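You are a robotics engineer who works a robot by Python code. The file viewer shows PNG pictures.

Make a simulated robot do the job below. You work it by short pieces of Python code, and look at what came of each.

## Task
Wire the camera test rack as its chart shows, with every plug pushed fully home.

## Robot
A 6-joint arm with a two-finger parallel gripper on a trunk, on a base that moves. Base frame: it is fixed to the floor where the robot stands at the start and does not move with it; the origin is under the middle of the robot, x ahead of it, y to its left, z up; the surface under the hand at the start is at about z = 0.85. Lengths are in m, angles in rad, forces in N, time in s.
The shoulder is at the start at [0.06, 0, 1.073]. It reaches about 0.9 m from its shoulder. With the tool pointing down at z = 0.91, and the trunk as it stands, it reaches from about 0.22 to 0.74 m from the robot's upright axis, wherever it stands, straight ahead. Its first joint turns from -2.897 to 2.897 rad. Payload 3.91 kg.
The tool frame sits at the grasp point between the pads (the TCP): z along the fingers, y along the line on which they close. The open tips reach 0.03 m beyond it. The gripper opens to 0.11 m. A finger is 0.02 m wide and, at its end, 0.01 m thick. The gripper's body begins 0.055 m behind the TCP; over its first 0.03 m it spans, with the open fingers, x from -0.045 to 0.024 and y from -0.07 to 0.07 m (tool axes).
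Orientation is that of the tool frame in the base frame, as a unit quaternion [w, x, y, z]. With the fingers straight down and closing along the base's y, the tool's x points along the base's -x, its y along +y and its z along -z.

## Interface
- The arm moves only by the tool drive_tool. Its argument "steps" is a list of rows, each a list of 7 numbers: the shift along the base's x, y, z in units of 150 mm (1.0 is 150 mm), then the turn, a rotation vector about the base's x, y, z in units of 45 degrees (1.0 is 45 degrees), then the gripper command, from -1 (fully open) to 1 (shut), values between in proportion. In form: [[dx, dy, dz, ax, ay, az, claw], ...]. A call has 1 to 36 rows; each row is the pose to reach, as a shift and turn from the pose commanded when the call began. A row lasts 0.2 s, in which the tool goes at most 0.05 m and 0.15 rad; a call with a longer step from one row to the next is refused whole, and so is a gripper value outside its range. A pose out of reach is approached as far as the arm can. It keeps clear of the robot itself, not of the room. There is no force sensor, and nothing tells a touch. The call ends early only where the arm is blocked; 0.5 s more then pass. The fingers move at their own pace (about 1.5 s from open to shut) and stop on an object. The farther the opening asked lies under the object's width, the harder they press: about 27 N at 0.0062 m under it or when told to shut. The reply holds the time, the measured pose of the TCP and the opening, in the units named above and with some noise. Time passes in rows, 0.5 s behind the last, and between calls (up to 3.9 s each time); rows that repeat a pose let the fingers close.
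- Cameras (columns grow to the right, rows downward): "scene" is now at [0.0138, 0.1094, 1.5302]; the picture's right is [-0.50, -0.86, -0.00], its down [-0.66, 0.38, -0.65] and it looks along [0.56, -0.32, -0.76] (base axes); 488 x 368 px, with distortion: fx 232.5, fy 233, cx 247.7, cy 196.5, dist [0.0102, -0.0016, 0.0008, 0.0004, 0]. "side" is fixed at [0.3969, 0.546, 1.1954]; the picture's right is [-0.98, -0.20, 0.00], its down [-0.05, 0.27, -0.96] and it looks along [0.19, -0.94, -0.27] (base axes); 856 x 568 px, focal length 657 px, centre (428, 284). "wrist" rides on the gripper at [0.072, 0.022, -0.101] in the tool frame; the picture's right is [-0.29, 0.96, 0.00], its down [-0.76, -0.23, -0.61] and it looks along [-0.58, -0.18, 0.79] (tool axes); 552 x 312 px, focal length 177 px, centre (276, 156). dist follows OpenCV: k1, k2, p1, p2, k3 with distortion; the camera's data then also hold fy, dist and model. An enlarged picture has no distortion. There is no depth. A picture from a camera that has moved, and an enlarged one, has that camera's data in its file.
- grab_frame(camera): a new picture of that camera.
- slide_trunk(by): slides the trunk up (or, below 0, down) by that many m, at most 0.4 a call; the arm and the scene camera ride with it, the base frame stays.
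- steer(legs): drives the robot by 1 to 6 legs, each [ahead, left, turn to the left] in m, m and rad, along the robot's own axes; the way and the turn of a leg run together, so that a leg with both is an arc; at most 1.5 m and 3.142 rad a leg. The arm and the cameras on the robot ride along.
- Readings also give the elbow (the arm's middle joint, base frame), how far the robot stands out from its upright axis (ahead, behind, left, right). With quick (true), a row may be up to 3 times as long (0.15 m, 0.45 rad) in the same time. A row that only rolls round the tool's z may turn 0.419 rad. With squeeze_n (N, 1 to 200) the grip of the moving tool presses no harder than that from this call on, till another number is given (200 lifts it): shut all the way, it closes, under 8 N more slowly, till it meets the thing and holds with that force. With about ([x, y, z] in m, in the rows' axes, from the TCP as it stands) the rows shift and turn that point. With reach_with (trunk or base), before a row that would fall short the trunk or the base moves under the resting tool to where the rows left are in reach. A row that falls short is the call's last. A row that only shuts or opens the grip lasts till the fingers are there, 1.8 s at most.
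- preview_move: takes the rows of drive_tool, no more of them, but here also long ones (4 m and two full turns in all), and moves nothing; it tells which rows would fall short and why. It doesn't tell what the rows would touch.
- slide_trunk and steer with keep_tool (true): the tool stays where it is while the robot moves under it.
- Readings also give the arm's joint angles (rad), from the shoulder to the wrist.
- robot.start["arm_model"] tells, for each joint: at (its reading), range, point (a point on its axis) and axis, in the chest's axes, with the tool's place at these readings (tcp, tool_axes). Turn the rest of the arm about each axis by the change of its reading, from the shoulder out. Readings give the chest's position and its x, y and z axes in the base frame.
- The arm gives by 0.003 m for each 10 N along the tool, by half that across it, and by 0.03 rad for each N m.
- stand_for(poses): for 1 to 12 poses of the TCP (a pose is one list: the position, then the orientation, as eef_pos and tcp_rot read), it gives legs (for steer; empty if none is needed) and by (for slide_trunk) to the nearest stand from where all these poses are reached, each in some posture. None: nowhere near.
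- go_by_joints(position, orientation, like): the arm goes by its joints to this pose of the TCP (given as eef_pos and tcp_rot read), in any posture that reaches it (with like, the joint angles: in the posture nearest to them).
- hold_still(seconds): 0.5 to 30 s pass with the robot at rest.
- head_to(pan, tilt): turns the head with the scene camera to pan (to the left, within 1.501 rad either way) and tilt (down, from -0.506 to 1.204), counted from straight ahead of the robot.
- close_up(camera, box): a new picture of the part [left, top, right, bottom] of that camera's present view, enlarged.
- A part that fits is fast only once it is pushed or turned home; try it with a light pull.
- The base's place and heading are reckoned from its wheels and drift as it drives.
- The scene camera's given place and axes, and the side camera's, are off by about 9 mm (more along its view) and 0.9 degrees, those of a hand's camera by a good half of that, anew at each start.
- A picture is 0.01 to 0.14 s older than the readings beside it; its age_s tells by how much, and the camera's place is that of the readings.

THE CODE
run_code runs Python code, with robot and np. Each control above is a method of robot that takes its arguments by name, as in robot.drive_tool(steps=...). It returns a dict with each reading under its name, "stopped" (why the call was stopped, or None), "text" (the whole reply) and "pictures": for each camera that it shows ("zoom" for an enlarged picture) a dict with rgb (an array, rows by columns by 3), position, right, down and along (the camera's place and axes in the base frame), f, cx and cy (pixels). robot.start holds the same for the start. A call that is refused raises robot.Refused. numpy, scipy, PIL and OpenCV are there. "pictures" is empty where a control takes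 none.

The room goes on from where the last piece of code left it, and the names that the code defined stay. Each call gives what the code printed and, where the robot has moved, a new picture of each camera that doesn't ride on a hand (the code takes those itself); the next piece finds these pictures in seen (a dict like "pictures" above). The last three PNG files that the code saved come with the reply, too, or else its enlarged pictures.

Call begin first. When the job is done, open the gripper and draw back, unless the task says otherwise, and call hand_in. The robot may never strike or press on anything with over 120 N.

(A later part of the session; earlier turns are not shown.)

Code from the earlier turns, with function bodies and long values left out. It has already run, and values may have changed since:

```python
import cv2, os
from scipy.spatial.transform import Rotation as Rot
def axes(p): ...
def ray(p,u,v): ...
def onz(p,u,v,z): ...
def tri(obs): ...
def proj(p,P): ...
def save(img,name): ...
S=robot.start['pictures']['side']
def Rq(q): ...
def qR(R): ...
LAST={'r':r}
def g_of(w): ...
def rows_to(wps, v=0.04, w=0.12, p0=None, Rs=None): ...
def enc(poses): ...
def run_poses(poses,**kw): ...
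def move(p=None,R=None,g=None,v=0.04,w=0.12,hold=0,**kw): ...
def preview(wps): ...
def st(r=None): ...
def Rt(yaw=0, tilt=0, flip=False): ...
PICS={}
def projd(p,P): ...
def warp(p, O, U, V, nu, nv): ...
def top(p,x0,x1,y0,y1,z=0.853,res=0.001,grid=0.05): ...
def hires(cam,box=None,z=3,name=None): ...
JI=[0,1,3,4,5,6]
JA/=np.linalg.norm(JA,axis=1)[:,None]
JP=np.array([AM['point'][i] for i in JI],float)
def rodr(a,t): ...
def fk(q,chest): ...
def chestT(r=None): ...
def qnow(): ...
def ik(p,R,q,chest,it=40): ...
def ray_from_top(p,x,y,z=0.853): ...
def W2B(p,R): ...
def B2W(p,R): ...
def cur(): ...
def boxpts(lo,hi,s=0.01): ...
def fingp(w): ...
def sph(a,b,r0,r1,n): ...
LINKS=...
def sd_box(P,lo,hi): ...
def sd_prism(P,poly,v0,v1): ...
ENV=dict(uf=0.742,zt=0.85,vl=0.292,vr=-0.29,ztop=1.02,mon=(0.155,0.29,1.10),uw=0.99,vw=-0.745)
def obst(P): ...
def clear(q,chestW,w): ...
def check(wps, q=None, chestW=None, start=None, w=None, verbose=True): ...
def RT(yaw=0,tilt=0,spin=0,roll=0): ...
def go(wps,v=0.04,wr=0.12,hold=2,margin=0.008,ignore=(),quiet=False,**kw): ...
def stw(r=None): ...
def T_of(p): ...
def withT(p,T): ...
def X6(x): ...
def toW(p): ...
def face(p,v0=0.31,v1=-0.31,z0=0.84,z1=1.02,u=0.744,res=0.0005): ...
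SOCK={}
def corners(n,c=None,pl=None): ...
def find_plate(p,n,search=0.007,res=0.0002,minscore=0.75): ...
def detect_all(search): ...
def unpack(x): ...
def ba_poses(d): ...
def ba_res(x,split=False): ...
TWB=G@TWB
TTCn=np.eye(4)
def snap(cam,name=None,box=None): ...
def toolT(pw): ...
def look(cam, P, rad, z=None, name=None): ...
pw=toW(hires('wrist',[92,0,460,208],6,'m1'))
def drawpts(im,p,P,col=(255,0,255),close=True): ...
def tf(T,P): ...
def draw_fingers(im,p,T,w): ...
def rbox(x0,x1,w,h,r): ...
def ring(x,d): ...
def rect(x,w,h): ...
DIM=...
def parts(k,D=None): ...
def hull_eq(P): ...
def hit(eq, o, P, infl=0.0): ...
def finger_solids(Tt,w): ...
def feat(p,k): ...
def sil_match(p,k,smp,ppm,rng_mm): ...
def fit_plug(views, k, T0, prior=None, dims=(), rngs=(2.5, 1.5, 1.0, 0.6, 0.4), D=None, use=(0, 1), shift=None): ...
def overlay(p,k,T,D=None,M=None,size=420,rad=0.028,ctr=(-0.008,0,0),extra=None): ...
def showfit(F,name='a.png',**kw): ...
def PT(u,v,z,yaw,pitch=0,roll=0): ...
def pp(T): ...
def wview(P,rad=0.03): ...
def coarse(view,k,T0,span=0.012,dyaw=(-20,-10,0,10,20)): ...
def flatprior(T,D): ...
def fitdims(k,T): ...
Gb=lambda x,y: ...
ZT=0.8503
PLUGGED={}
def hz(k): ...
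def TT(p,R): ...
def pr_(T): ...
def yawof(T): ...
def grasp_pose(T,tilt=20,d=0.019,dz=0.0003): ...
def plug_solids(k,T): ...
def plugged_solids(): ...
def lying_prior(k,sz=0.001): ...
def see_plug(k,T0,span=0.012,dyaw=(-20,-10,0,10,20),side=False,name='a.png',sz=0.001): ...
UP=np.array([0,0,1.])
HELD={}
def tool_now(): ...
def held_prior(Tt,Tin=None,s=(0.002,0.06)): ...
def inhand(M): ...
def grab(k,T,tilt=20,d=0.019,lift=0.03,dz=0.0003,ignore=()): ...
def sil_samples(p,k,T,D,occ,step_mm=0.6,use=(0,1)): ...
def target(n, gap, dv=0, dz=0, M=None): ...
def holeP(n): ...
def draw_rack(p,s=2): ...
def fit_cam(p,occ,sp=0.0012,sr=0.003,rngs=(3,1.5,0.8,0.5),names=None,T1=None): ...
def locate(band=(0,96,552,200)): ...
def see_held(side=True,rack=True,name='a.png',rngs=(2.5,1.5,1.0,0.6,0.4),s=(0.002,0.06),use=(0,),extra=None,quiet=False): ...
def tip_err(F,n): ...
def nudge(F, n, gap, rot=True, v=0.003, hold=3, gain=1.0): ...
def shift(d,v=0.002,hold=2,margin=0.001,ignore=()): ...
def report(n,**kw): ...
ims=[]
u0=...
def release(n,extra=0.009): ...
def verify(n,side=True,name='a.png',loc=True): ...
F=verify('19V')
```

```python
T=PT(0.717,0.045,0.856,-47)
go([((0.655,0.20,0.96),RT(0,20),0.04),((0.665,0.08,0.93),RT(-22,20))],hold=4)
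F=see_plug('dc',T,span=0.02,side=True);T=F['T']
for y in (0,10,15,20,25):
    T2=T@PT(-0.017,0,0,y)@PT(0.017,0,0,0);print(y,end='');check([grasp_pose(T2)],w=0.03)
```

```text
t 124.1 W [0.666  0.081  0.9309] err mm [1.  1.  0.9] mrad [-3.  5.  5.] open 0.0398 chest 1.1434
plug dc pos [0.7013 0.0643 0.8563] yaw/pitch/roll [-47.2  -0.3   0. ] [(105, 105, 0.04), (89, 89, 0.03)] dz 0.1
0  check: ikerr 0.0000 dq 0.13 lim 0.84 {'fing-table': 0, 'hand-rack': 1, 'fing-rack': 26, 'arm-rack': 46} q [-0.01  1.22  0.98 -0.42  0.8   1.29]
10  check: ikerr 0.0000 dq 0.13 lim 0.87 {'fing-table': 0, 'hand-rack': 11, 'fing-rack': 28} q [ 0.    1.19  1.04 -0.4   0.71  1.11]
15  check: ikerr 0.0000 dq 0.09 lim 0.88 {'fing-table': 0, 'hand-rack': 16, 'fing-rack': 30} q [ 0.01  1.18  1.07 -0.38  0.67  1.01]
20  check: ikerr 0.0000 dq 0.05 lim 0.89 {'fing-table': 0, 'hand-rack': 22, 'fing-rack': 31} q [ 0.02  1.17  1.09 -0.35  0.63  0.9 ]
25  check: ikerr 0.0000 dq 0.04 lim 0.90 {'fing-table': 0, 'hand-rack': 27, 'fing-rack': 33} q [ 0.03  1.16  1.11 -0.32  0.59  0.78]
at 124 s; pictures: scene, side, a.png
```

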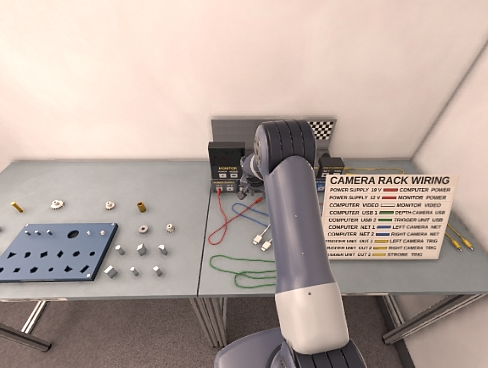

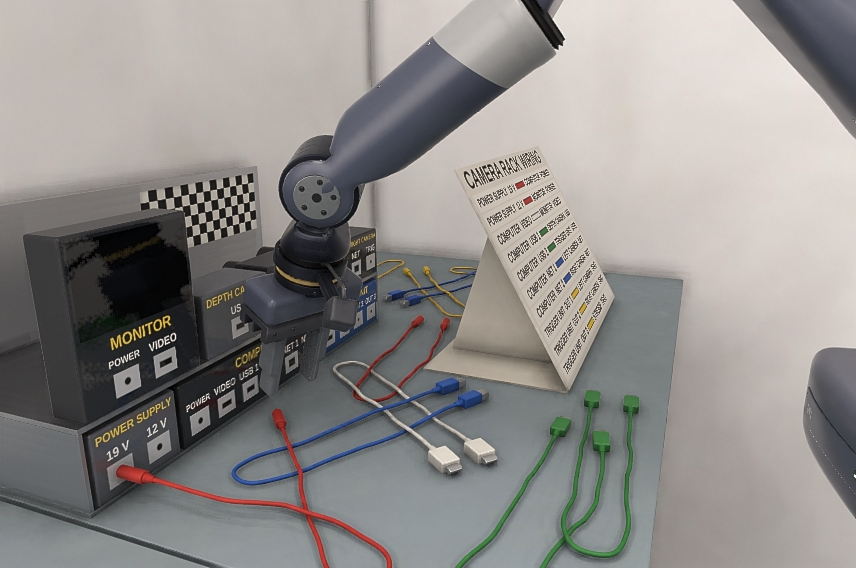

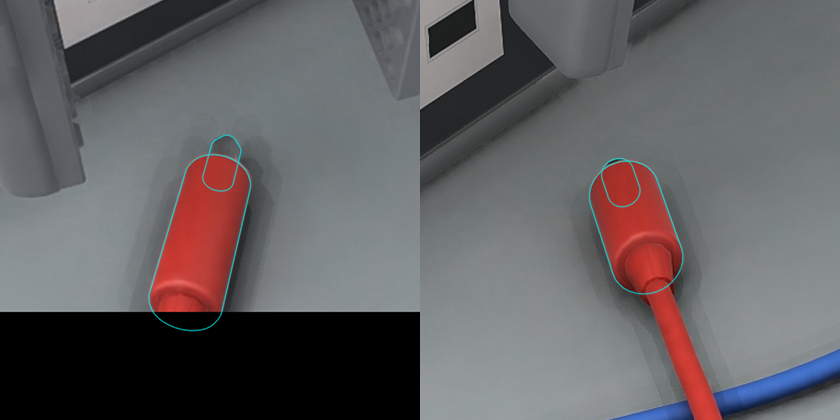

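```python
T2=T@PT(-0.019,0,0,10)@PT(0.019,0,0,0)
p,R=grasp_pose(T2);go([(p+0.025*UP,R,0.028)],hold=2,margin=0.005)
grab('dc',T2)
def align(n,side=True,gap=0.0025,name='a.png'):
    F=see_held(side=side,name=None,extra=[holeP(n)]);HELD['M']=F['M'];a=F['img']
    for i in range(3):
        nudge(F,n,gap,rot=(i==0),gain=1.0 if i==0 else 0.8)
        F=see_held(side=side,name=None,quiet=True,extra=[holeP(n)],rngs=(1.5,1,0.6,0.4));e=tip_err(F,n)*1000
        print('  tip err',np.round(e,2),pp(F['T'])[30:],F['info'])
        if np.abs(e[1:]).max()<0.4: break
    HELD['M']=F['M']
    if name: save(F['img'],name)
    return F
p,R=target('CPOW',0.015);pc,Rc=cur()
go([(pc+[-0.015,0.02,0.0],R),(p+[-0.015,0,0.005],R),(p,R)],v=0.015,wr=0.08,hold=4)
F=align('CPOW')
```

```text
t 125.2 W [0.6797 0.0836 0.9072] err mm [-0.5 -0.9  0. ] mrad [-2. -1.  2.] open 0.0275 chest 1.1434
err before last 5 mm [ 0.5 -0.6  0.7]
t 127.4 W [0.679  0.0845 0.8809] err mm [-0.8 -0.4 -0.8] mrad [0. 1. 2.] open 0.0275 chest 1.1434
err at grasp [-1.3  1.5 -0. ]
t 128.6 W [0.6788 0.0841 0.8811] err mm [-1.  -0.8 -0.6] mrad [-1.  1.  2.] open 0.0105 chest 1.1434
t 129.9 W [0.6773 0.0843 0.9113] err mm [-2.5 -0.6 -0.4] mrad [-1.  1.  2.] open 0.0105 chest 1.1434
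t 133.6 W [0.6852 0.1397 0.9028] err mm [-0.6 -1.8 -0.3] mrad [-5.  2.  1.] open 0.0105 chest 1.1434
held pos [0.716  0.1395 0.8776] yaw/pitch/roll [ 0.1  0.9 -0.2] [(20, 17, 0.06), (28, 28, 0.02)] cam (210, 210, 0.02) | d 19.9 y -0.0 h -2.7 tilt 20.5 yaw 0.2 roll 0.0 | tool-cmd [ 0.1 -2.1  0.3] rep-cmd [ 0.9 -1.5  0.7]
  tip err [-2.91  1.22  0.08] /pitch/roll [0.1 0.  0.2] [(20, 20, 0.03), (27, 27, 0.02)]
  tip err [-2.26  0.41  0.25] /pitch/roll [0.2 0.  0.2] [(20, 20, 0.03), (27, 27, 0.02)]
  tip err [-2.51 -0.05 -0.67] /pitch/roll [0.1 0.  0.2] [(21, 21, 0.02), (27, 27, 0.02)]
at 137 s; pictures: scene, side, a.png
```

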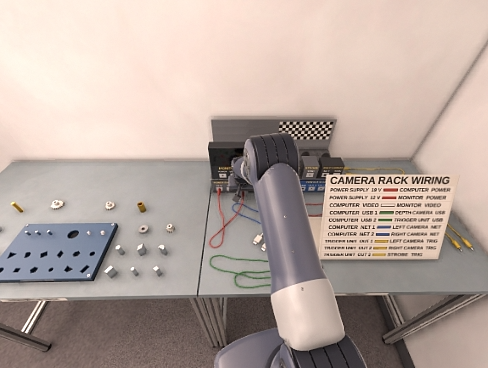

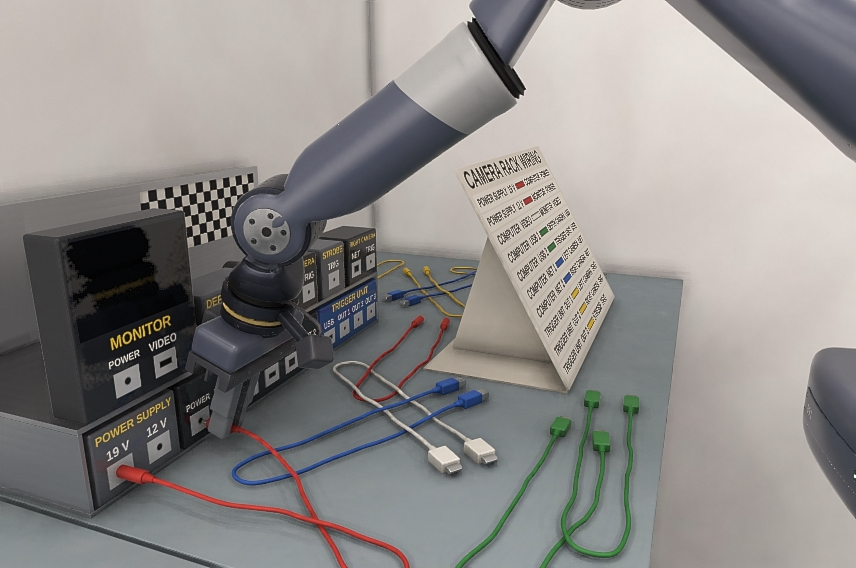

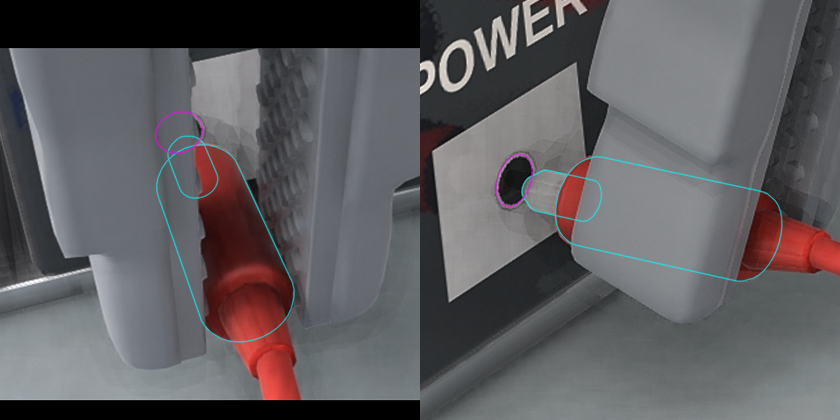

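```python
def push(n,F,side=True,maxlag=0.007,ignore=()):
    k=HELD['k'];l=DIM[k]['l'];c=SOCK[n]['c'];e=tip_err(F,n);lag0=(F['Tt'][:3,3]-cur()[0])[0]
    kw=dict(side=side,rngs=(1.5,1,0.6,0.4))
    shift([-e[0]+0.0045,-0.5*e[1],-0.5*e[2]],hold=3,ignore=ignore);F=report(n,**kw)
    if F['T'][0,3]-c[0]<-(l-0.0017):
        save(F['img'],'a.png');shift([-0.007,0,0],ignore=ignore);raise RuntimeError('tip did not enter; backed off')
    lag=lambda: -((F['Tt'][:3,3]-cur()[0])[0]-lag0)
    still=0
    for i in range(8):
        ff=F['T'][0,3]-c[0];e=F['T'][:3,3]-c
        s=(0.0005-ff)+0.004-lag() if i==0 else 0.0013
        if lag()>maxlag: break
        shift([max(0.001,s),0,0],hold=3,ignore=ignore,margin=-0.003);F=report(n,**kw);ff2=F['T'][0,3]-c[0]
        if ff2>-0.0004 and ff2-ff<0.00022: break
    home=F['T'][0,3]-c[0];save(F['img'],'a.png')
    shift([-lag()-0.0015,0,0],hold=3,margin=-0.003,ignore=ignore);F=report(n,**kw);after=F['T'][0,3]-c[0]
    shift([0.003,0,0],hold=1,margin=-0.003,ignore=ignore);shift([-0.0012,0,0],hold=1,margin=-0.003,ignore=ignore)
    print('  home %.2f after pull %.2f'%(home*1000,after*1000));HELD['M']=F['M']
    return home>-0.0004 and home-after<0.0003
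ok=push('CPOW',F)
if ok: release('CPOW');F=verify('CPOW')
```

```text
front-face [-5.4  0.2 -0. ]  ypr [-0.1 -0.2 -0. ] [(20, 20, 0.04), (28, 28, 0.03)] | d 19.9 y -0.1 h -2.8 tilt 20.5 yaw 0.2 roll -0.0 | tool-cmd [-1.3 -0.6  0.1] open 0.0105
  front-face [0.5 0.2 0.1]  ypr [0.2 0.1 0.1] [(21, 21, 0.05), (27, 27, 0.03)] | d 19.8 y -0.1 h -2.8 tilt 20.3 yaw 0.0 roll -0.0 | tool-cmd [-3.7 -0.7  0.4] open 0.0105
  front-face [0.6 0.2 0.1]  ypr [0.1 0.2 0.1] [(20, 20, 0.04), (27, 27, 0.02)] | d 19.9 y -0.1 h -2.7 tilt 20.3 yaw 0.2 roll -0.0 | tool-cmd [-5.  -0.7  0.5] open 0.0105
  front-face [0.5 0.2 0.1]  ypr [ 0.1 -0.7  0.2] [(20, 20, 0.04), (29, 29, 0.02)] | d 19.9 y -0.1 h -2.8 tilt 20.3 yaw 0.1 roll -0.0 | tool-cmd [ 1.  -0.8 -0. ] open 0.0105
  home 0.57 after pull 0.50
t 147.2 W [0.6824 0.1401 0.9327] err mm [-1.7 -2.1 -0.2] mrad [ 0. -0.  1.] open 0.0206 chest 1.1428
CPOW front-face mm [0.32 0.25 0.2 ] ypr [ 0.4 -0.1  0. ] [(68, 68, 0.05), (107, 107, 0.07)] (343, 343, 0.03)
at 147 s; pictures: scene, side, a.png
```

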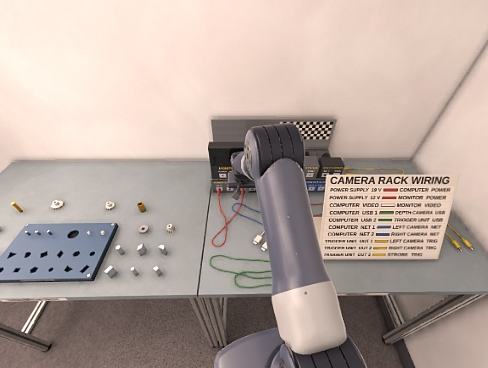

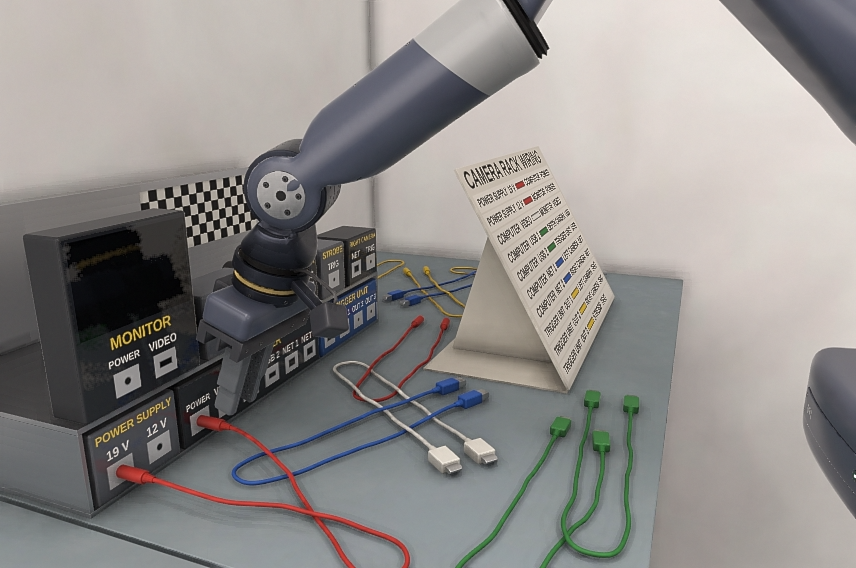

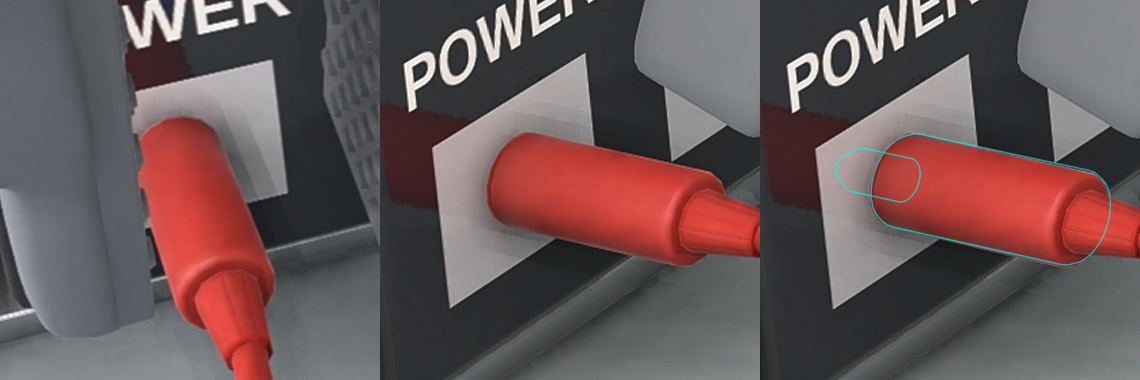

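```python
def survey(p=(0.47,0.05,1.2),R=None,rng=(0.30,0.78,-0.36,0.36),res=0.0007,name='a.png',via=(),z=0.854):
    R=RT(0,0) if R is None else R
    go(list(via)+[(p,R,0.11)],hold=3,quiet=True)
    pw=toW(hires('wrist',[0,0,552,208],3));LAST['sv']=pw;im=top(pw,*rng,z=z,res=res)
    if name: save(im,name)
    return im
pc,Rc=cur()
im=survey((0.44,0.0,1.22),RT(15,-8),via=[(pc+[-0.05,0,0.08],Rc)])
```

```text
at 151 s; pictures: scene, side, a.png
```

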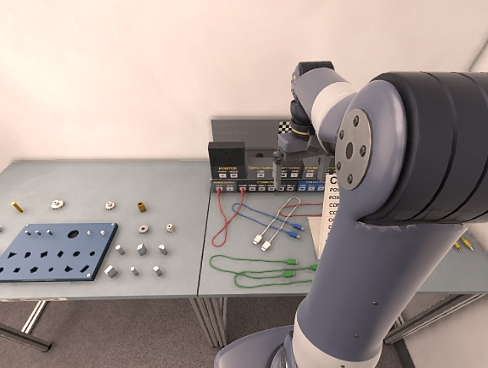

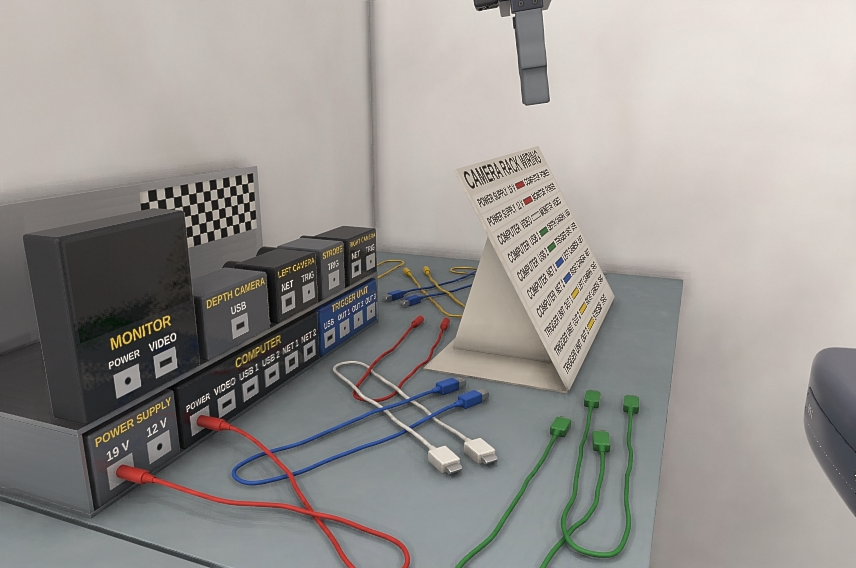

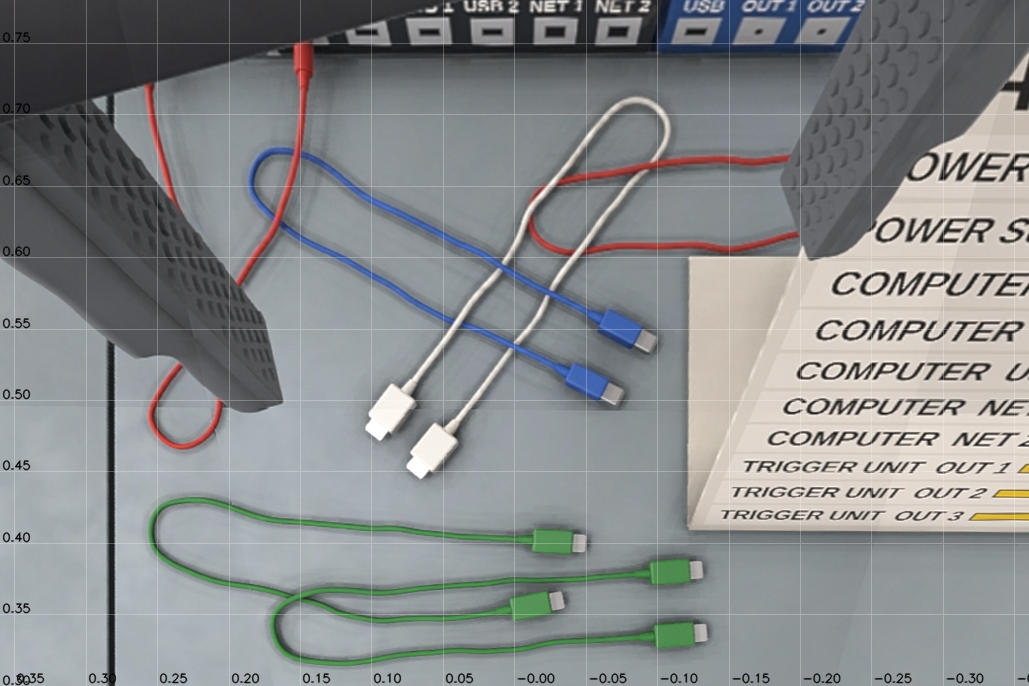

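```python
go([((0.45,0.30,1.2),RT(30,0))],quiet=True)
r=robot.head_to(pan=-0.6,tilt=1.2);LAST['r']=r
p=toW(snap('scene'));save(cv2.resize(p['rgb'],None,fx=2,fy=2,interpolation=cv2.INTER_CUBIC),'a.png');PF=p
save(top(p,-0.5,0.9,-1.1,0.6,z=0.0,res=0.002,grid=0.1),'b.png')
print(p['position'],chestT(),TWB@chestT())
```

```text
[-0.0315  0.1251  1.5744] [[ 1.     -0.      0.0007  0.0003]
 [-0.      1.      0.0009  0.0019]
 [-0.0007 -0.0009  1.      1.1409]
 [ 0.      0.      0.      1.    ]] [[ 0.9828 -0.1846 -0.0005 -0.0003]
 [ 0.1846  0.9828  0.0013  0.0106]
 [ 0.0003 -0.0013  1.      1.1401]
 [ 0.      0.      0.      1.    ]]
at 155 s; pictures: scene, side, a.png, b.png
```

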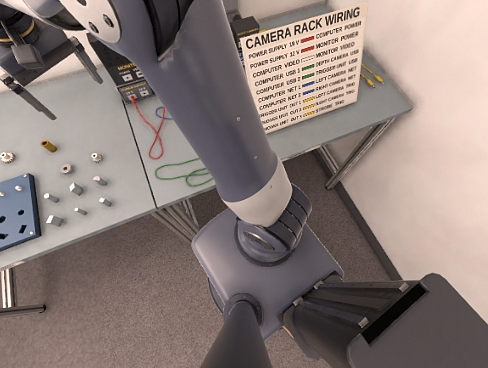

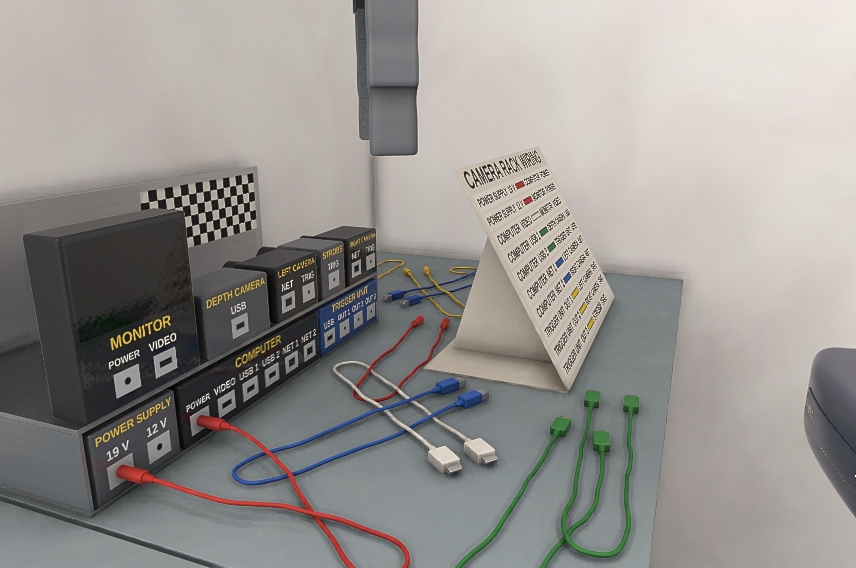

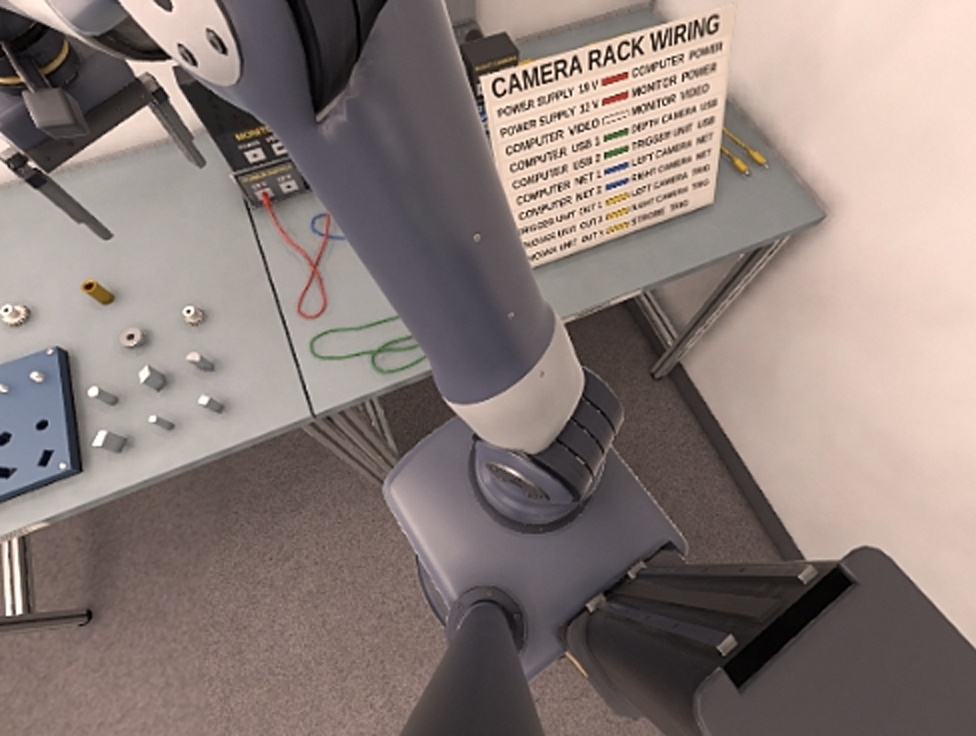

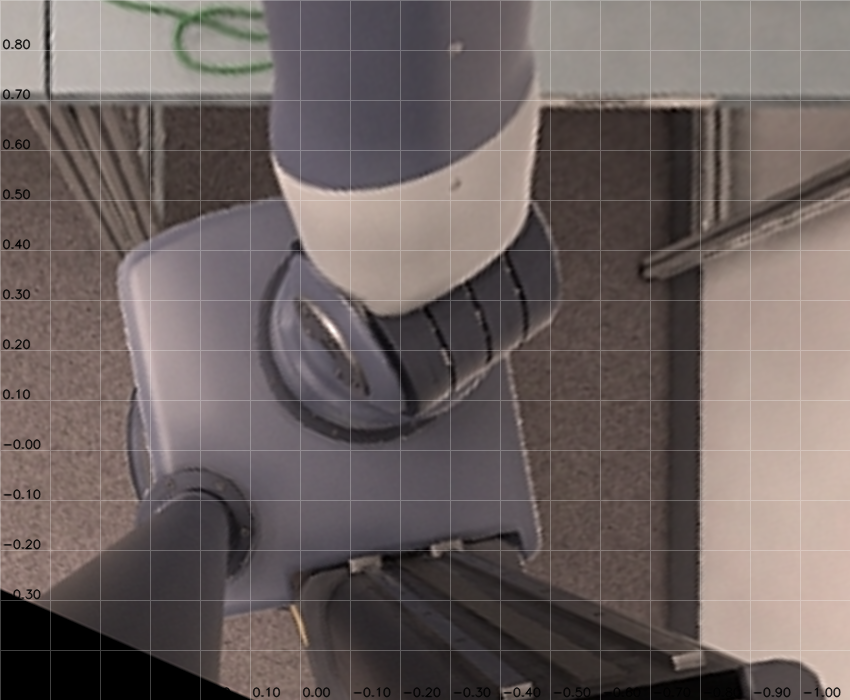

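```python
Sw=toW(dict(S,cam='side'))
def rawtop(vn,x,y):
    p=PICS[vn];uv=projd(p,np.array([x,y,0.853]))[0];return (toW(p),uv[0],uv[1])
print('top left',tri([rawtop('sv2',1.0-0.376,0.15-0.374),(Sw,455.5,168)]))
print('top right',tri([rawtop('sv3',1.0-0.414,-0.2-0.623),(Sw,540,146)]))
print('bot right',tri([rawtop('sv3',1.0-0.697,-0.2-0.412),(Sw,616,302)]))
r=robot.head_to(pan=-0.35,tilt=0.85);LAST['r']=r
go([((0.42,0.20,1.05),RT(0,0)),((0.40,0.18,0.98),RT(-165,15))],quiet=True)
pw=toW(snap('wrist'));save(cv2.resize(pw['rgb'][::-1,::-1],None,fx=1.5,fy=1.5,interpolation=cv2.INTER_CUBIC),'a.png');PCAR=pw
im=cv2.resize(Sw['rgb'],None,fx=1,fy=1).copy()
for v_ in(-0.119,-0.54): drawpts(im,Sw,np.array([(0.405,v_,0.85),(0.415,v_,0.85),(0.563,v_,1.114),(0.555,v_,1.12)]))
drawpts(im,Sw,np.array([(0.41,-0.19,0.855),(0.585,-0.19,0.855),(0.52,-0.19,1.05)]),(0,255,0))
save(cv2.resize(im[130:410,400:640],None,fx=2,fy=2),'b.png')
```

```text
top left (array([ 0.5587, -0.1214,  1.1165]), [0.00015534621154139958, 0.00015534621154144178])
top right (array([ 0.5545, -0.5427,  1.1157]), [0.0019647006548134454, 0.001964700654813247])
bot right (array([ 0.405 , -0.5476,  0.8437]), [0.0013673859380764616, 0.0013673859380764323])
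Traceback (most recent call last):
  File "code38", line 9, in <module>
    go([((0.42,0.20,1.05),RT(0,0)),((0.40,0.18,0.98),RT(-165,15))],quiet=True)
    ~~^^^^^^^^^^^^^^^^^^^^^^^^^^^^^^^^^^^^^^^^^^^^^^^^^^^^^^^^^^^^^^^^^^^^^^^^
  File "code13", line 58, in go
    if bad or c['e']>0.002 or c['dq']>0.6: raise RuntimeError('unsafe path %s ikerr %.4f dq %.2f q %s'%(bad,c['e'],c['dq'],np.round(c['q'],2)))
                                           ^^^^^^^^^^^^^^^^^^^^^^^^^^^^^^^^^^^^^^^^^^^^^^^^^^^^^^^^^^^^^^^^^^^^^^^^^^^^^^^^^^^^^^^^^^^^^^^^^^^^
RuntimeError: unsafe path {} ikerr 0.0782 dq 0.11 q [-0.23  0.7   1.65  0.05  1.04  3.  ]
at 156 s; pictures: scene, side
```

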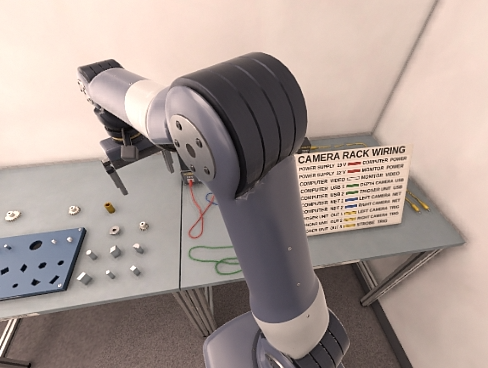

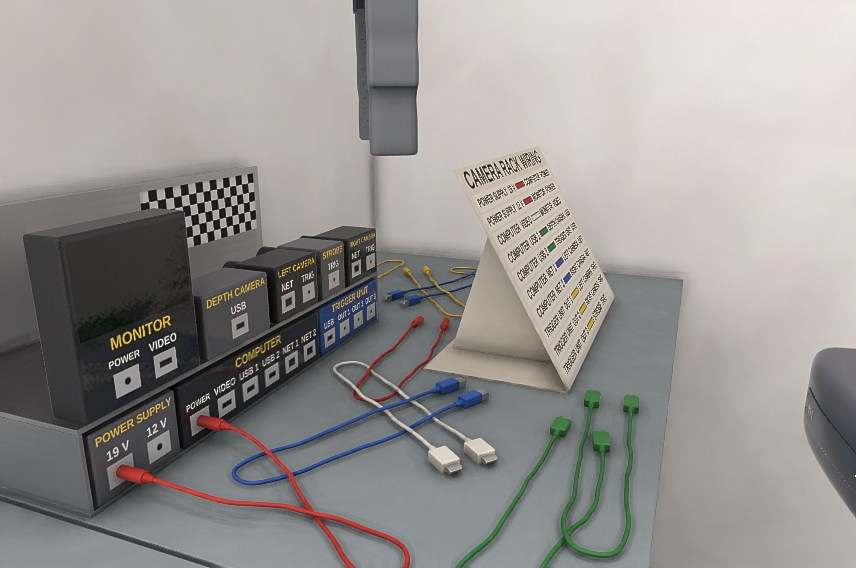

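```python
go([((0.45,0.12,1.08),RT(90,0)),((0.45,0.08,0.96),RT(160,20))],quiet=True)
pw=toW(snap('wrist'));save(cv2.resize(pw['rgb'][::-1,::-1],None,fx=1.5,fy=1.5,interpolation=cv2.INTER_CUBIC),'a.png');PCAR=pw
im=Sw['rgb'].copy()
for v_ in(-0.119,-0.54): drawpts(im,Sw,np.array([(0.405,v_,0.85),(0.415,v_,0.85),(0.563,v_,1.114),(0.555,v_,1.12)]))
drawpts(im,Sw,np.array([(0.41,-0.19,0.855),(0.585,-0.19,0.855),(0.52,-0.19,1.05)]),(0,255,0))
save(cv2.resize(im[130:410,400:640],None,fx=2,fy=2),'b.png')
```

```text
at 161 s; pictures: scene, side, a.png, b.png
```

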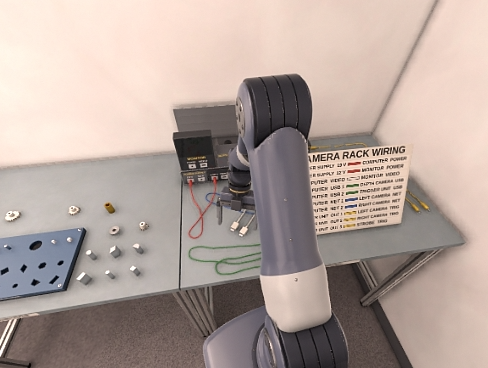

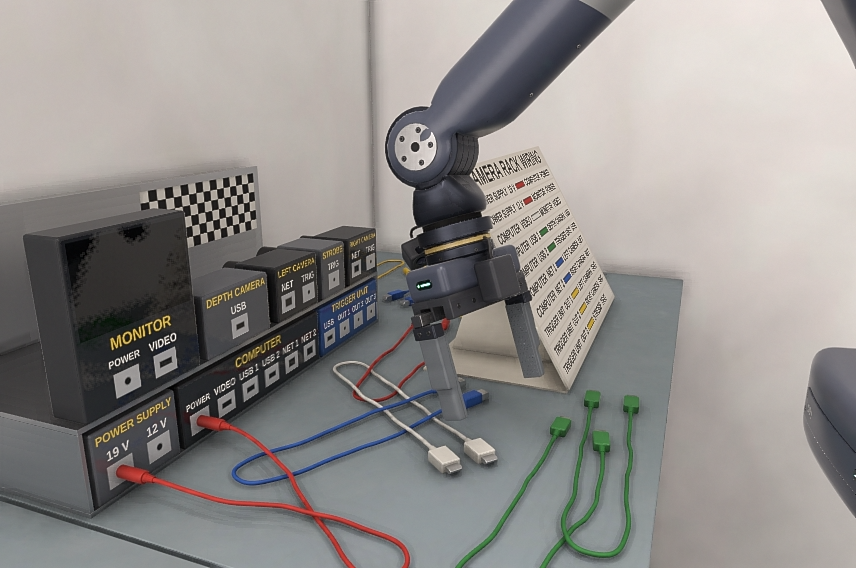

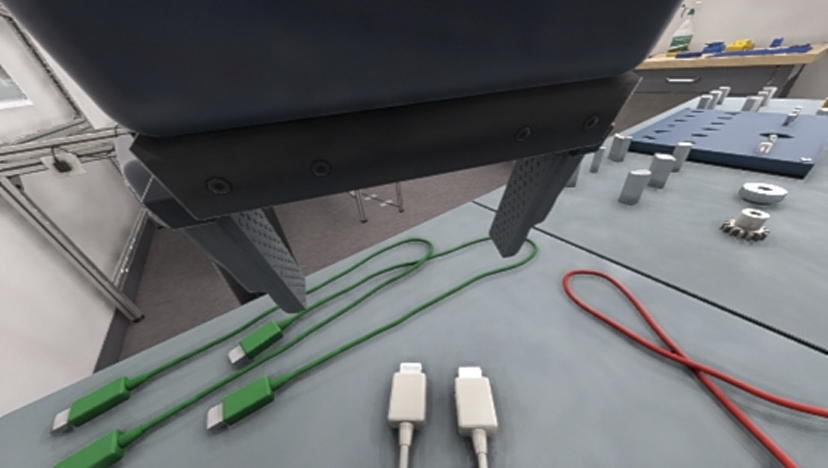

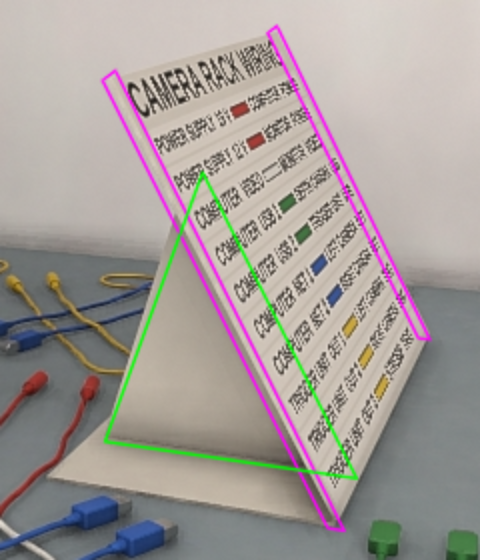

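```python
def obst(P):
    E=ENV
    return {'chart':np.minimum.reduce([sd_prism(P,[(0.404,0.85),(0.414,0.85),(0.563,1.114),(0.555,1.119)],-0.547,-0.119),sd_prism(P,[(0.41,0.85),(0.589,0.85),(0.537,1.07)],-0.48,-0.185),sd_box(P,(0.41,-0.547,0.8),(0.601,-0.119,0.856))]),
      'rack':np.minimum.reduce([sd_box(P,(E['uf'],E['vr'],0.8),(0.99,E['vl'],E['ztop'])),sd_box(P,(E['uf'],E['mon'][0],0.8),(0.83,E['mon'][1],E['mon'][2])),sd_box(P,(0.92,E['vr'],0.8),(0.99,E['vl'],1.13))]),
      'wall':np.minimum(E['uw']-P[:,0],P[:,1]-E['vw']),'table':sd_box(P,(0.295,-0.73,0.8),(1.0,1.5,E['zt']))}
def stand(u,v,h=0,z=1.142): return PT(u,v,z,h)
def feas(p,R,ch,w=0.025):
    sh=tf(ch,[0.06,0,0]);az=np.arctan2(p[1]-sh[1],p[0]-sh[0]);h=np.radians(yawof(ch));Rm=R.as_matrix()
    ty=np.arctan2(-Rm[0,1],Rm[1,1])
    q0=np.array([-(az-h),0.8,1.4,0,0.8,np.clip(-(ty-az),-3,3)]);q,e=ik(np.array(p),R,q0,ch,80)
    c=clear(q,ch,w);c.pop('fing-table');k=min(c,key=c.get)
    return e,c,q
def fstr(p,R,ch,w=0.025,skip=()):
    e,c,q=feas(p,R,ch,w);c={a:b for a,b in c.items() if a not in skip};k=min(c,key=c.get)
    return '   --    ' if e>0.002 else '%4d%s%4.1f'%(c[k]*1000,{'arm-chart':'A','cam-chart':'C','hand-chart':'H','hand-rack':'R','fing-rack':'r','fing-chart':'f'}.get(k,'w'),q[4])
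def inspose(n,back,tilt=20,d=0.019,roll=0):
    c=SOCK[n]['c'];R=RT(0,tilt,0,roll);return c-[back+d,0,0]+Rot.from_euler('x',roll,degrees=True).apply([0,0,-0.002])-0.03*R.as_matrix()[:,2],R
KP={'OUT3-14':inspose('OUT3',0.014),'OUT2-14':inspose('OUT2',0.014),'OUT1-14':inspose('OUT1',0.014),'TUSB-14':inspose('TUSB',0.014),'RTRIG-20':inspose('RTRIG',0.02),'red2':grasp_pose(PT(0.625,-0.31,0,-80)),'blue2':grasp_pose(PT(0.774,-0.40,0,60)),'yelB':grasp_pose(PT(0.80,-0.58,0,-52)),'yelA':grasp_pose(PT(0.868,-0.378,0,90)),'12V':inspose('12V',0)}
print('             ',' '.join('%9s'%k for k in KP))
for u,v in [(0,0.01),(0.12,0.01),(0.12,-0.1),(0.12,-0.2),(0.12,-0.3),(0.12,-0.4),(0.02,0.15),(0.02,0.3),(0.2,-0.1),(0.2,-0.35)]:
    print('%5.2f %5.2f  '%(u,v),' '.join(fstr(*KP[k],stand(u,v),skip=('hand-rack','fing-rack') if k[0].isupper() or k=='12V' else ()) for k in KP))
```

```text
OUT3-14   OUT2-14   OUT1-14   TUSB-14  RTRIG-20      red2     blue2      yelB      yelA       12V
 0.00  0.01    -28A 0.8  -25A 0.7  -23A 0.7  -18A 0.6    4C 0.9  -45A 0.8    --        --        --       29w 0.7
 0.12  0.01     -6A 0.5   -5A 0.4   -4A 0.4   -3A 0.4    4C 0.6  -29H 0.5    --        --        --       29w 0.4
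 0.12 -0.10     -4A 0.4   -3A 0.3   -3A 0.3   -2A 0.3    4C 0.5  -29H 0.5  -25A 1.3  -48A 1.0    --       29w 0.6
 0.12 -0.20     -3C 0.3   -3C 0.3   -2A 0.3   -3A 0.3    4C 0.5  -29H 0.6    8A 1.1    2A 0.8    --       29w 0.8
 0.12 -0.30     -3C 0.3   -3C 0.3   -3A 0.4   -4A 0.4    4C 0.5  -29H 0.7   23A 0.9   23A 0.7    --       29w 1.1
 0.12 -0.40     -4A 0.4   -5A 0.4   -6A 0.5   -8A 0.5    4C 0.5  -29H 0.8   30A 0.8   32A 0.7  -45A 1.5    --    
 0.02  0.15    -44A 1.0  -34A 0.9  -28A 0.8  -12A 0.7    4C 1.1  -47A 0.9    --        --        --       29w 0.6
 0.02  0.30      --        --        --       -4A 1.1    --        --        --        --        --       29w 0.6
 0.20 -0.10     -3C 0.2   -3C 0.2    5A 0.1    6A 0.1    4C 0.4  -29H 0.4   24A 1.1   20A 0.7    --       29w 0.5
 0.20 -0.35     -3C 0.2   -3C 0.2    3A 0.3    2A 0.3    4C 0.4  -29H 0.6   56A 0.7   61A 0.5   50w 1.2   29w 1.1
at 161 s; pictures: none, as the robot has not moved
```

```python
p=toW(PICS['hand_side']);q=np.array(p['joint angles'])[JI];ch=np.eye(4);ch[:3,3]=p['chest position'];ch=TWB@ch
T,Ts,ax,pt=fk(q,ch);Tt=TWB@TT(p['eef_pos'],Rq(p['tcp_rot']));print((np.linalg.inv(T)@Tt)[:3,3])
def prof(p,Tt,y,x0=-0.08,x1=0.22,z0=-0.36,z1=0.04,res=0.0004):
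    im=warp(p,tf(Tt,[x0,y,z0]),Tt[:3,0]*res,Tt[:3,2]*res,int((x1-x0)/res),int((z1-z0)/res)).copy();ov=im.copy()
    for x in np.arange(x0,x1,0.02): u=int(round((x-x0)/res));cv2.line(ov,(u,0),(u,2000),(255,255,0),1);cv2.putText(im,'%d'%round(x*1000),(u+1,im.shape[0]-3),0,0.35,(255,0,0),1);cv2.putText(ov,'%d'%round(x*1000),(u+1,im.shape[0]-3),0,0.35,(255,0,0),1)
    for z in np.arange(z0,z1,0.02): v=int(round((z-z0)/res));cv2.line(ov,(0,v),(2000,v),(255,255,0),1);cv2.putText(im,'%d'%round(z*1000),(1,v-2),0,0.35,(255,0,0),1);cv2.putText(ov,'%d'%round(z*1000),(1,v-2),0,0.35,(255,0,0),1)
    im=cv2.addWeighted(im,0.75,ov,0.25,0)
    for k,L in LINKS.items():
        for s in L:
            c=tf(np.linalg.inv(Tt)@Ts[k],s[:3]);cv2.circle(im,(int((c[0]-x0)/res),int((c[2]-z0)/res)),int(s[3]/res),(0,255,0),1)
    return im
save(prof(p,Tt,0.01),'a.png')
```

```text
[-0.0015 -0.0004 -0.0018]
at 161 s; pictures: a.png
```

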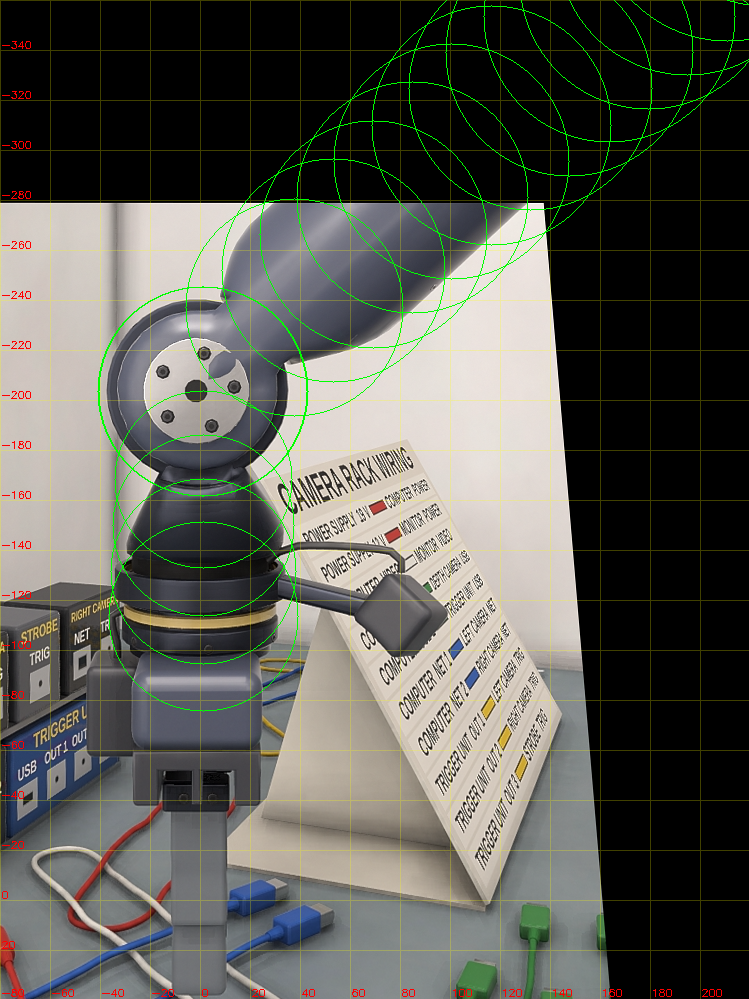

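```python
LINKS[3]=np.array([np.r_[JP[4]-JA[3]*s,r_] for s,r_ in [(0.035,.031),(0.05,.035),(0.065,.040),(0.08,.043),(0.095,.044),(0.11,.0445),(0.125,.045),(0.14,.0455),(0.16,.046),(0.18,.047),(0.2,.048),(0.22,.05),(0.24,.052),(0.26,.055),(0.29,.058)]]+sph(JP[4]-JA[4]*0.018,JP[4]+JA[4]*0.018,0.038,0.038,3))
CAMP=np.vstack([boxpts([-.0145]*3,[.0145]*3,0.01)@TTCn[:3,:3].T+[0.081,0.025,-0.114],boxpts([0.03,0.005,-0.144],[0.08,0.027,-0.115],0.015)])
HANDP=np.vstack([boxpts([-0.025,-0.071,-0.110],[0.025,0.071,-0.054],0.015),boxpts([-0.0455,-0.028,-0.105],[-0.024,0.028,-0.058],0.015)])
ENV['uf']=0.7402
for u,v in [(0.12,-0.1),(0.12,-0.2),(0.12,-0.3),(0.12,-0.4)]:
  for tilt,d_ in [(20,0.019),(17,0.021),(15,0.023)]:
    print('%5.2f %5.2f tilt %d d %.3f '%(u,v,tilt,d_),' '.join(fstr(*inspose(n,b,tilt,d_),stand(u,v),skip=('hand-rack','fing-rack')) for n,b in (('OUT3',0.014),('OUT2',0.014),('OUT1',0.014),('TUSB',0.013))),'| rack',fstr(*inspose('OUT2',0,tilt,d_),stand(u,v),skip=('arm-chart','cam-chart')))
for u,v in [(0,0.01),(0.08,0.01),(0.12,-0.1)]:
    print(u,v,[fstr(*inspose(n,0.016),stand(u,v)) for n in('NET1','NET2','TUSB','LTRIG','STROBE','MPOW')])
```

```text
0.12 -0.10 tilt 20 d 0.019     0C 0.4    0C 0.3    2A 0.3    3A 0.3 | rack    6R 0.4
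 0.12 -0.10 tilt 17 d 0.021     5C 0.4    5C 0.4    9A 0.4   10A 0.4 | rack    2R 0.4
 0.12 -0.10 tilt 15 d 0.023     8C 0.5    8C 0.5   14A 0.4   15A 0.4 | rack    1R 0.5
 0.12 -0.20 tilt 20 d 0.019     0C 0.3    0C 0.3    2A 0.3    2A 0.3 | rack    6R 0.3
 0.12 -0.20 tilt 17 d 0.021     5C 0.4    5C 0.4   10A 0.4   10A 0.4 | rack    2R 0.4
 0.12 -0.20 tilt 15 d 0.023     8C 0.4    8C 0.4   14A 0.4   14A 0.4 | rack    1R 0.4
 0.12 -0.30 tilt 20 d 0.019     0C 0.3    0C 0.3    1A 0.4    0A 0.4 | rack    6R 0.3
 0.12 -0.30 tilt 17 d 0.021     5C 0.4    5C 0.4    8A 0.4    7A 0.5 | rack    2R 0.4
 0.12 -0.30 tilt 15 d 0.023     8C 0.4    8C 0.4   13A 0.5   11A 0.5 | rack    1R 0.5
 0.12 -0.40 tilt 20 d 0.019     0C 0.4    0A 0.4   -2A 0.5   -3A 0.5 | rack    6R 0.5
 0.12 -0.40 tilt 17 d 0.021     5C 0.4    5C 0.5    4A 0.5    2A 0.6 | rack    2R 0.5
 0.12 -0.40 tilt 15 d 0.023     8C 0.5    8C 0.5    8A 0.6    6A 0.7 | rack    1R 0.6
0 0.01 ['  22R 0.6', '  21A 0.6', ' -15A 0.6', '  25r 0.7', '  18C 0.8', '  22R 0.8']
0.08 0.01 ['  22R 0.4', '  22R 0.4', '  -3A 0.4', '  25r 0.6', '  18C 0.6', '  22R 0.7']
0.12 -0.1 ['  22R 0.3', '  22R 0.3', '   2A 0.3', '  25r 0.5', '  18C 0.5', '  22R 0.8']
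at 161 s; pictures: none, as the robot has not moved
```

```python
def hover(k,T0,tilt=20,d=0.019,w=None,via=(),span=0.012,side=False,h=0.025,dyaw=(-20,-10,0,10,20),**kw):
    p,R=grasp_pose(T0,tilt,d);w=w or DIM[k]['W']+0.012
    go(list(via)+[(p+(h+0.02)*UP,R,w),(p+h*UP,R)],hold=4,quiet=True,**kw)
    return see_plug(k,T0,span=span,side=side,dyaw=dyaw)
def pick(k,F,tilt=20,d=0.019,mis=0,lift=0.03,**kw):
    T=F['T']@PT(-d,0,0,mis)@PT(d,0,0,0);p,R=grasp_pose(T,tilt,d)
    go([(p+0.022*UP,R)],hold=1,margin=0.004,quiet=True,ignore=kw.get('ignore',()));grab(k,T,tilt,d,lift,**kw)
F=hover('vid',PT(0.482,0.094,ZT+hz('vid'),145),w=0.031,side=True)
```

```text
plug vid pos [0.4815 0.0949 0.8569] yaw/pitch/roll [141.9   1.4   0.1] [(105, 95, 0.03), (105, 105, 0.04)] dz 1.2
at 163 s; pictures: scene, side, a.png
```

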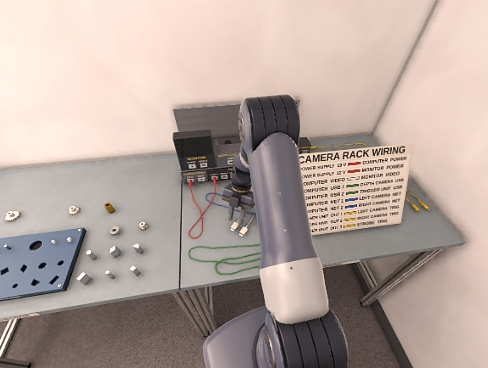

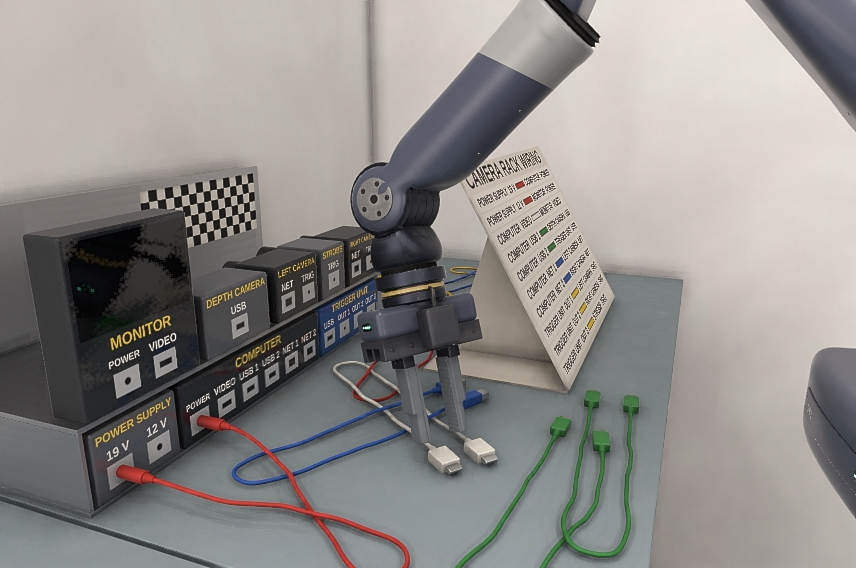

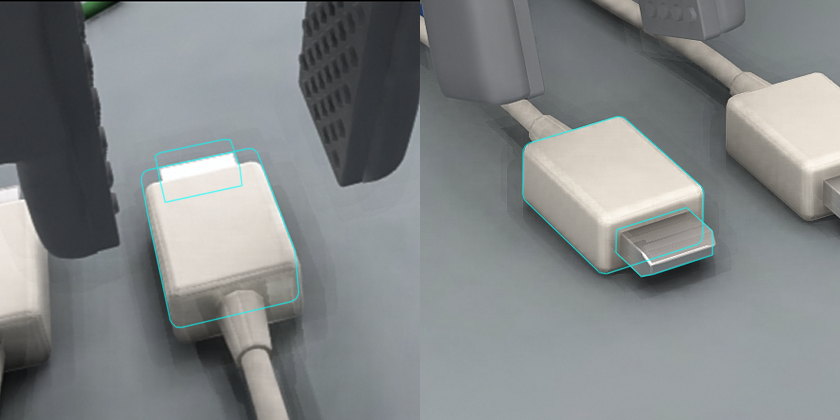

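```python
def see_plug(k,T0,span=0.012,dyaw=(-20,-10,0,10,20),side=False,name='a.png',sz=0.001):
    v=[wview(tf(T0,[-0.008,0,0]),0.038)];T=coarse(v[0],k,T0,span,dyaw) if span else T0
    if side: v.append((look('side',tf(T0,[-0.008,0,0]),0.03),v[0][1]))
    best=None
    for dx in ((0,-0.002,-0.004) if k=='vid' else (0,)):
        F=fit_plug(v,k,T@PT(dx,0,0,0),lying_prior(k,sz),use=(0,1) if k=='vid' else (0,),shift=0.0007 if side else None)
        sc=sum(i[1] for i in F['info'])
        if best is None or sc>best[0]: best=(sc,F)
    F=best[1]
    print('plug',k,pp(F['T']),F['info'],'dz %.1f'%((F['T'][2,3]-0.014*F['T'][2,0]-ZT-hz(k))*1000))
    F['Tt']=toolT(v[0][0]);F['img']=showfit(F,name,rad=0.036,size=340);return F
F=see_plug('vid',F['T'],span=0,side=True);a=F['img']
pick('vid',F)
F=see_held(rack=False,use=(0,1));HELD['M']=F['M']
```

```text
plug vid pos [0.4827 0.0934 0.8559] yaw/pitch/roll [142.3   1.8   0.6] [(156, 144, 0.06), (155, 153, 0.03)] dz 0.3
err before last 5 mm [ 0.2 -1.7  0.6]
t 165.9 W [0.5055 0.0766 0.8814] err mm [-0.2 -0.1 -0.4] mrad [-1.  2.  5.] open 0.0314 chest 1.1436
err at grasp [ 1.3 -0.  -0. ]
t 167.1 W [0.5052 0.0767 0.8817] err mm [-0.5  0.  -0.1] mrad [ 0.  7. -5.] open 0.0199 chest 1.1436
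t 168.4 W [0.5062 0.0765 0.9117] err mm [ 0.5 -0.2 -0. ] mrad [-0.  3. -4.] open 0.0199 chest 1.1436
held pos [0.4837 0.0936 0.8838] yaw/pitch/roll [142.6   1.6  -0.1] [(56, 56, 0.03), (117, 115, 0.03)] cam None | d 19.2 y 0.1 h -2.6 tilt 21.7 yaw -0.6 roll 0.3 | tool-cmd [ 1.4 -1.2 -1.9] rep-cmd [ 1.4 -1.2 -1.9]
at 168 s; pictures: scene, side, a.png
```

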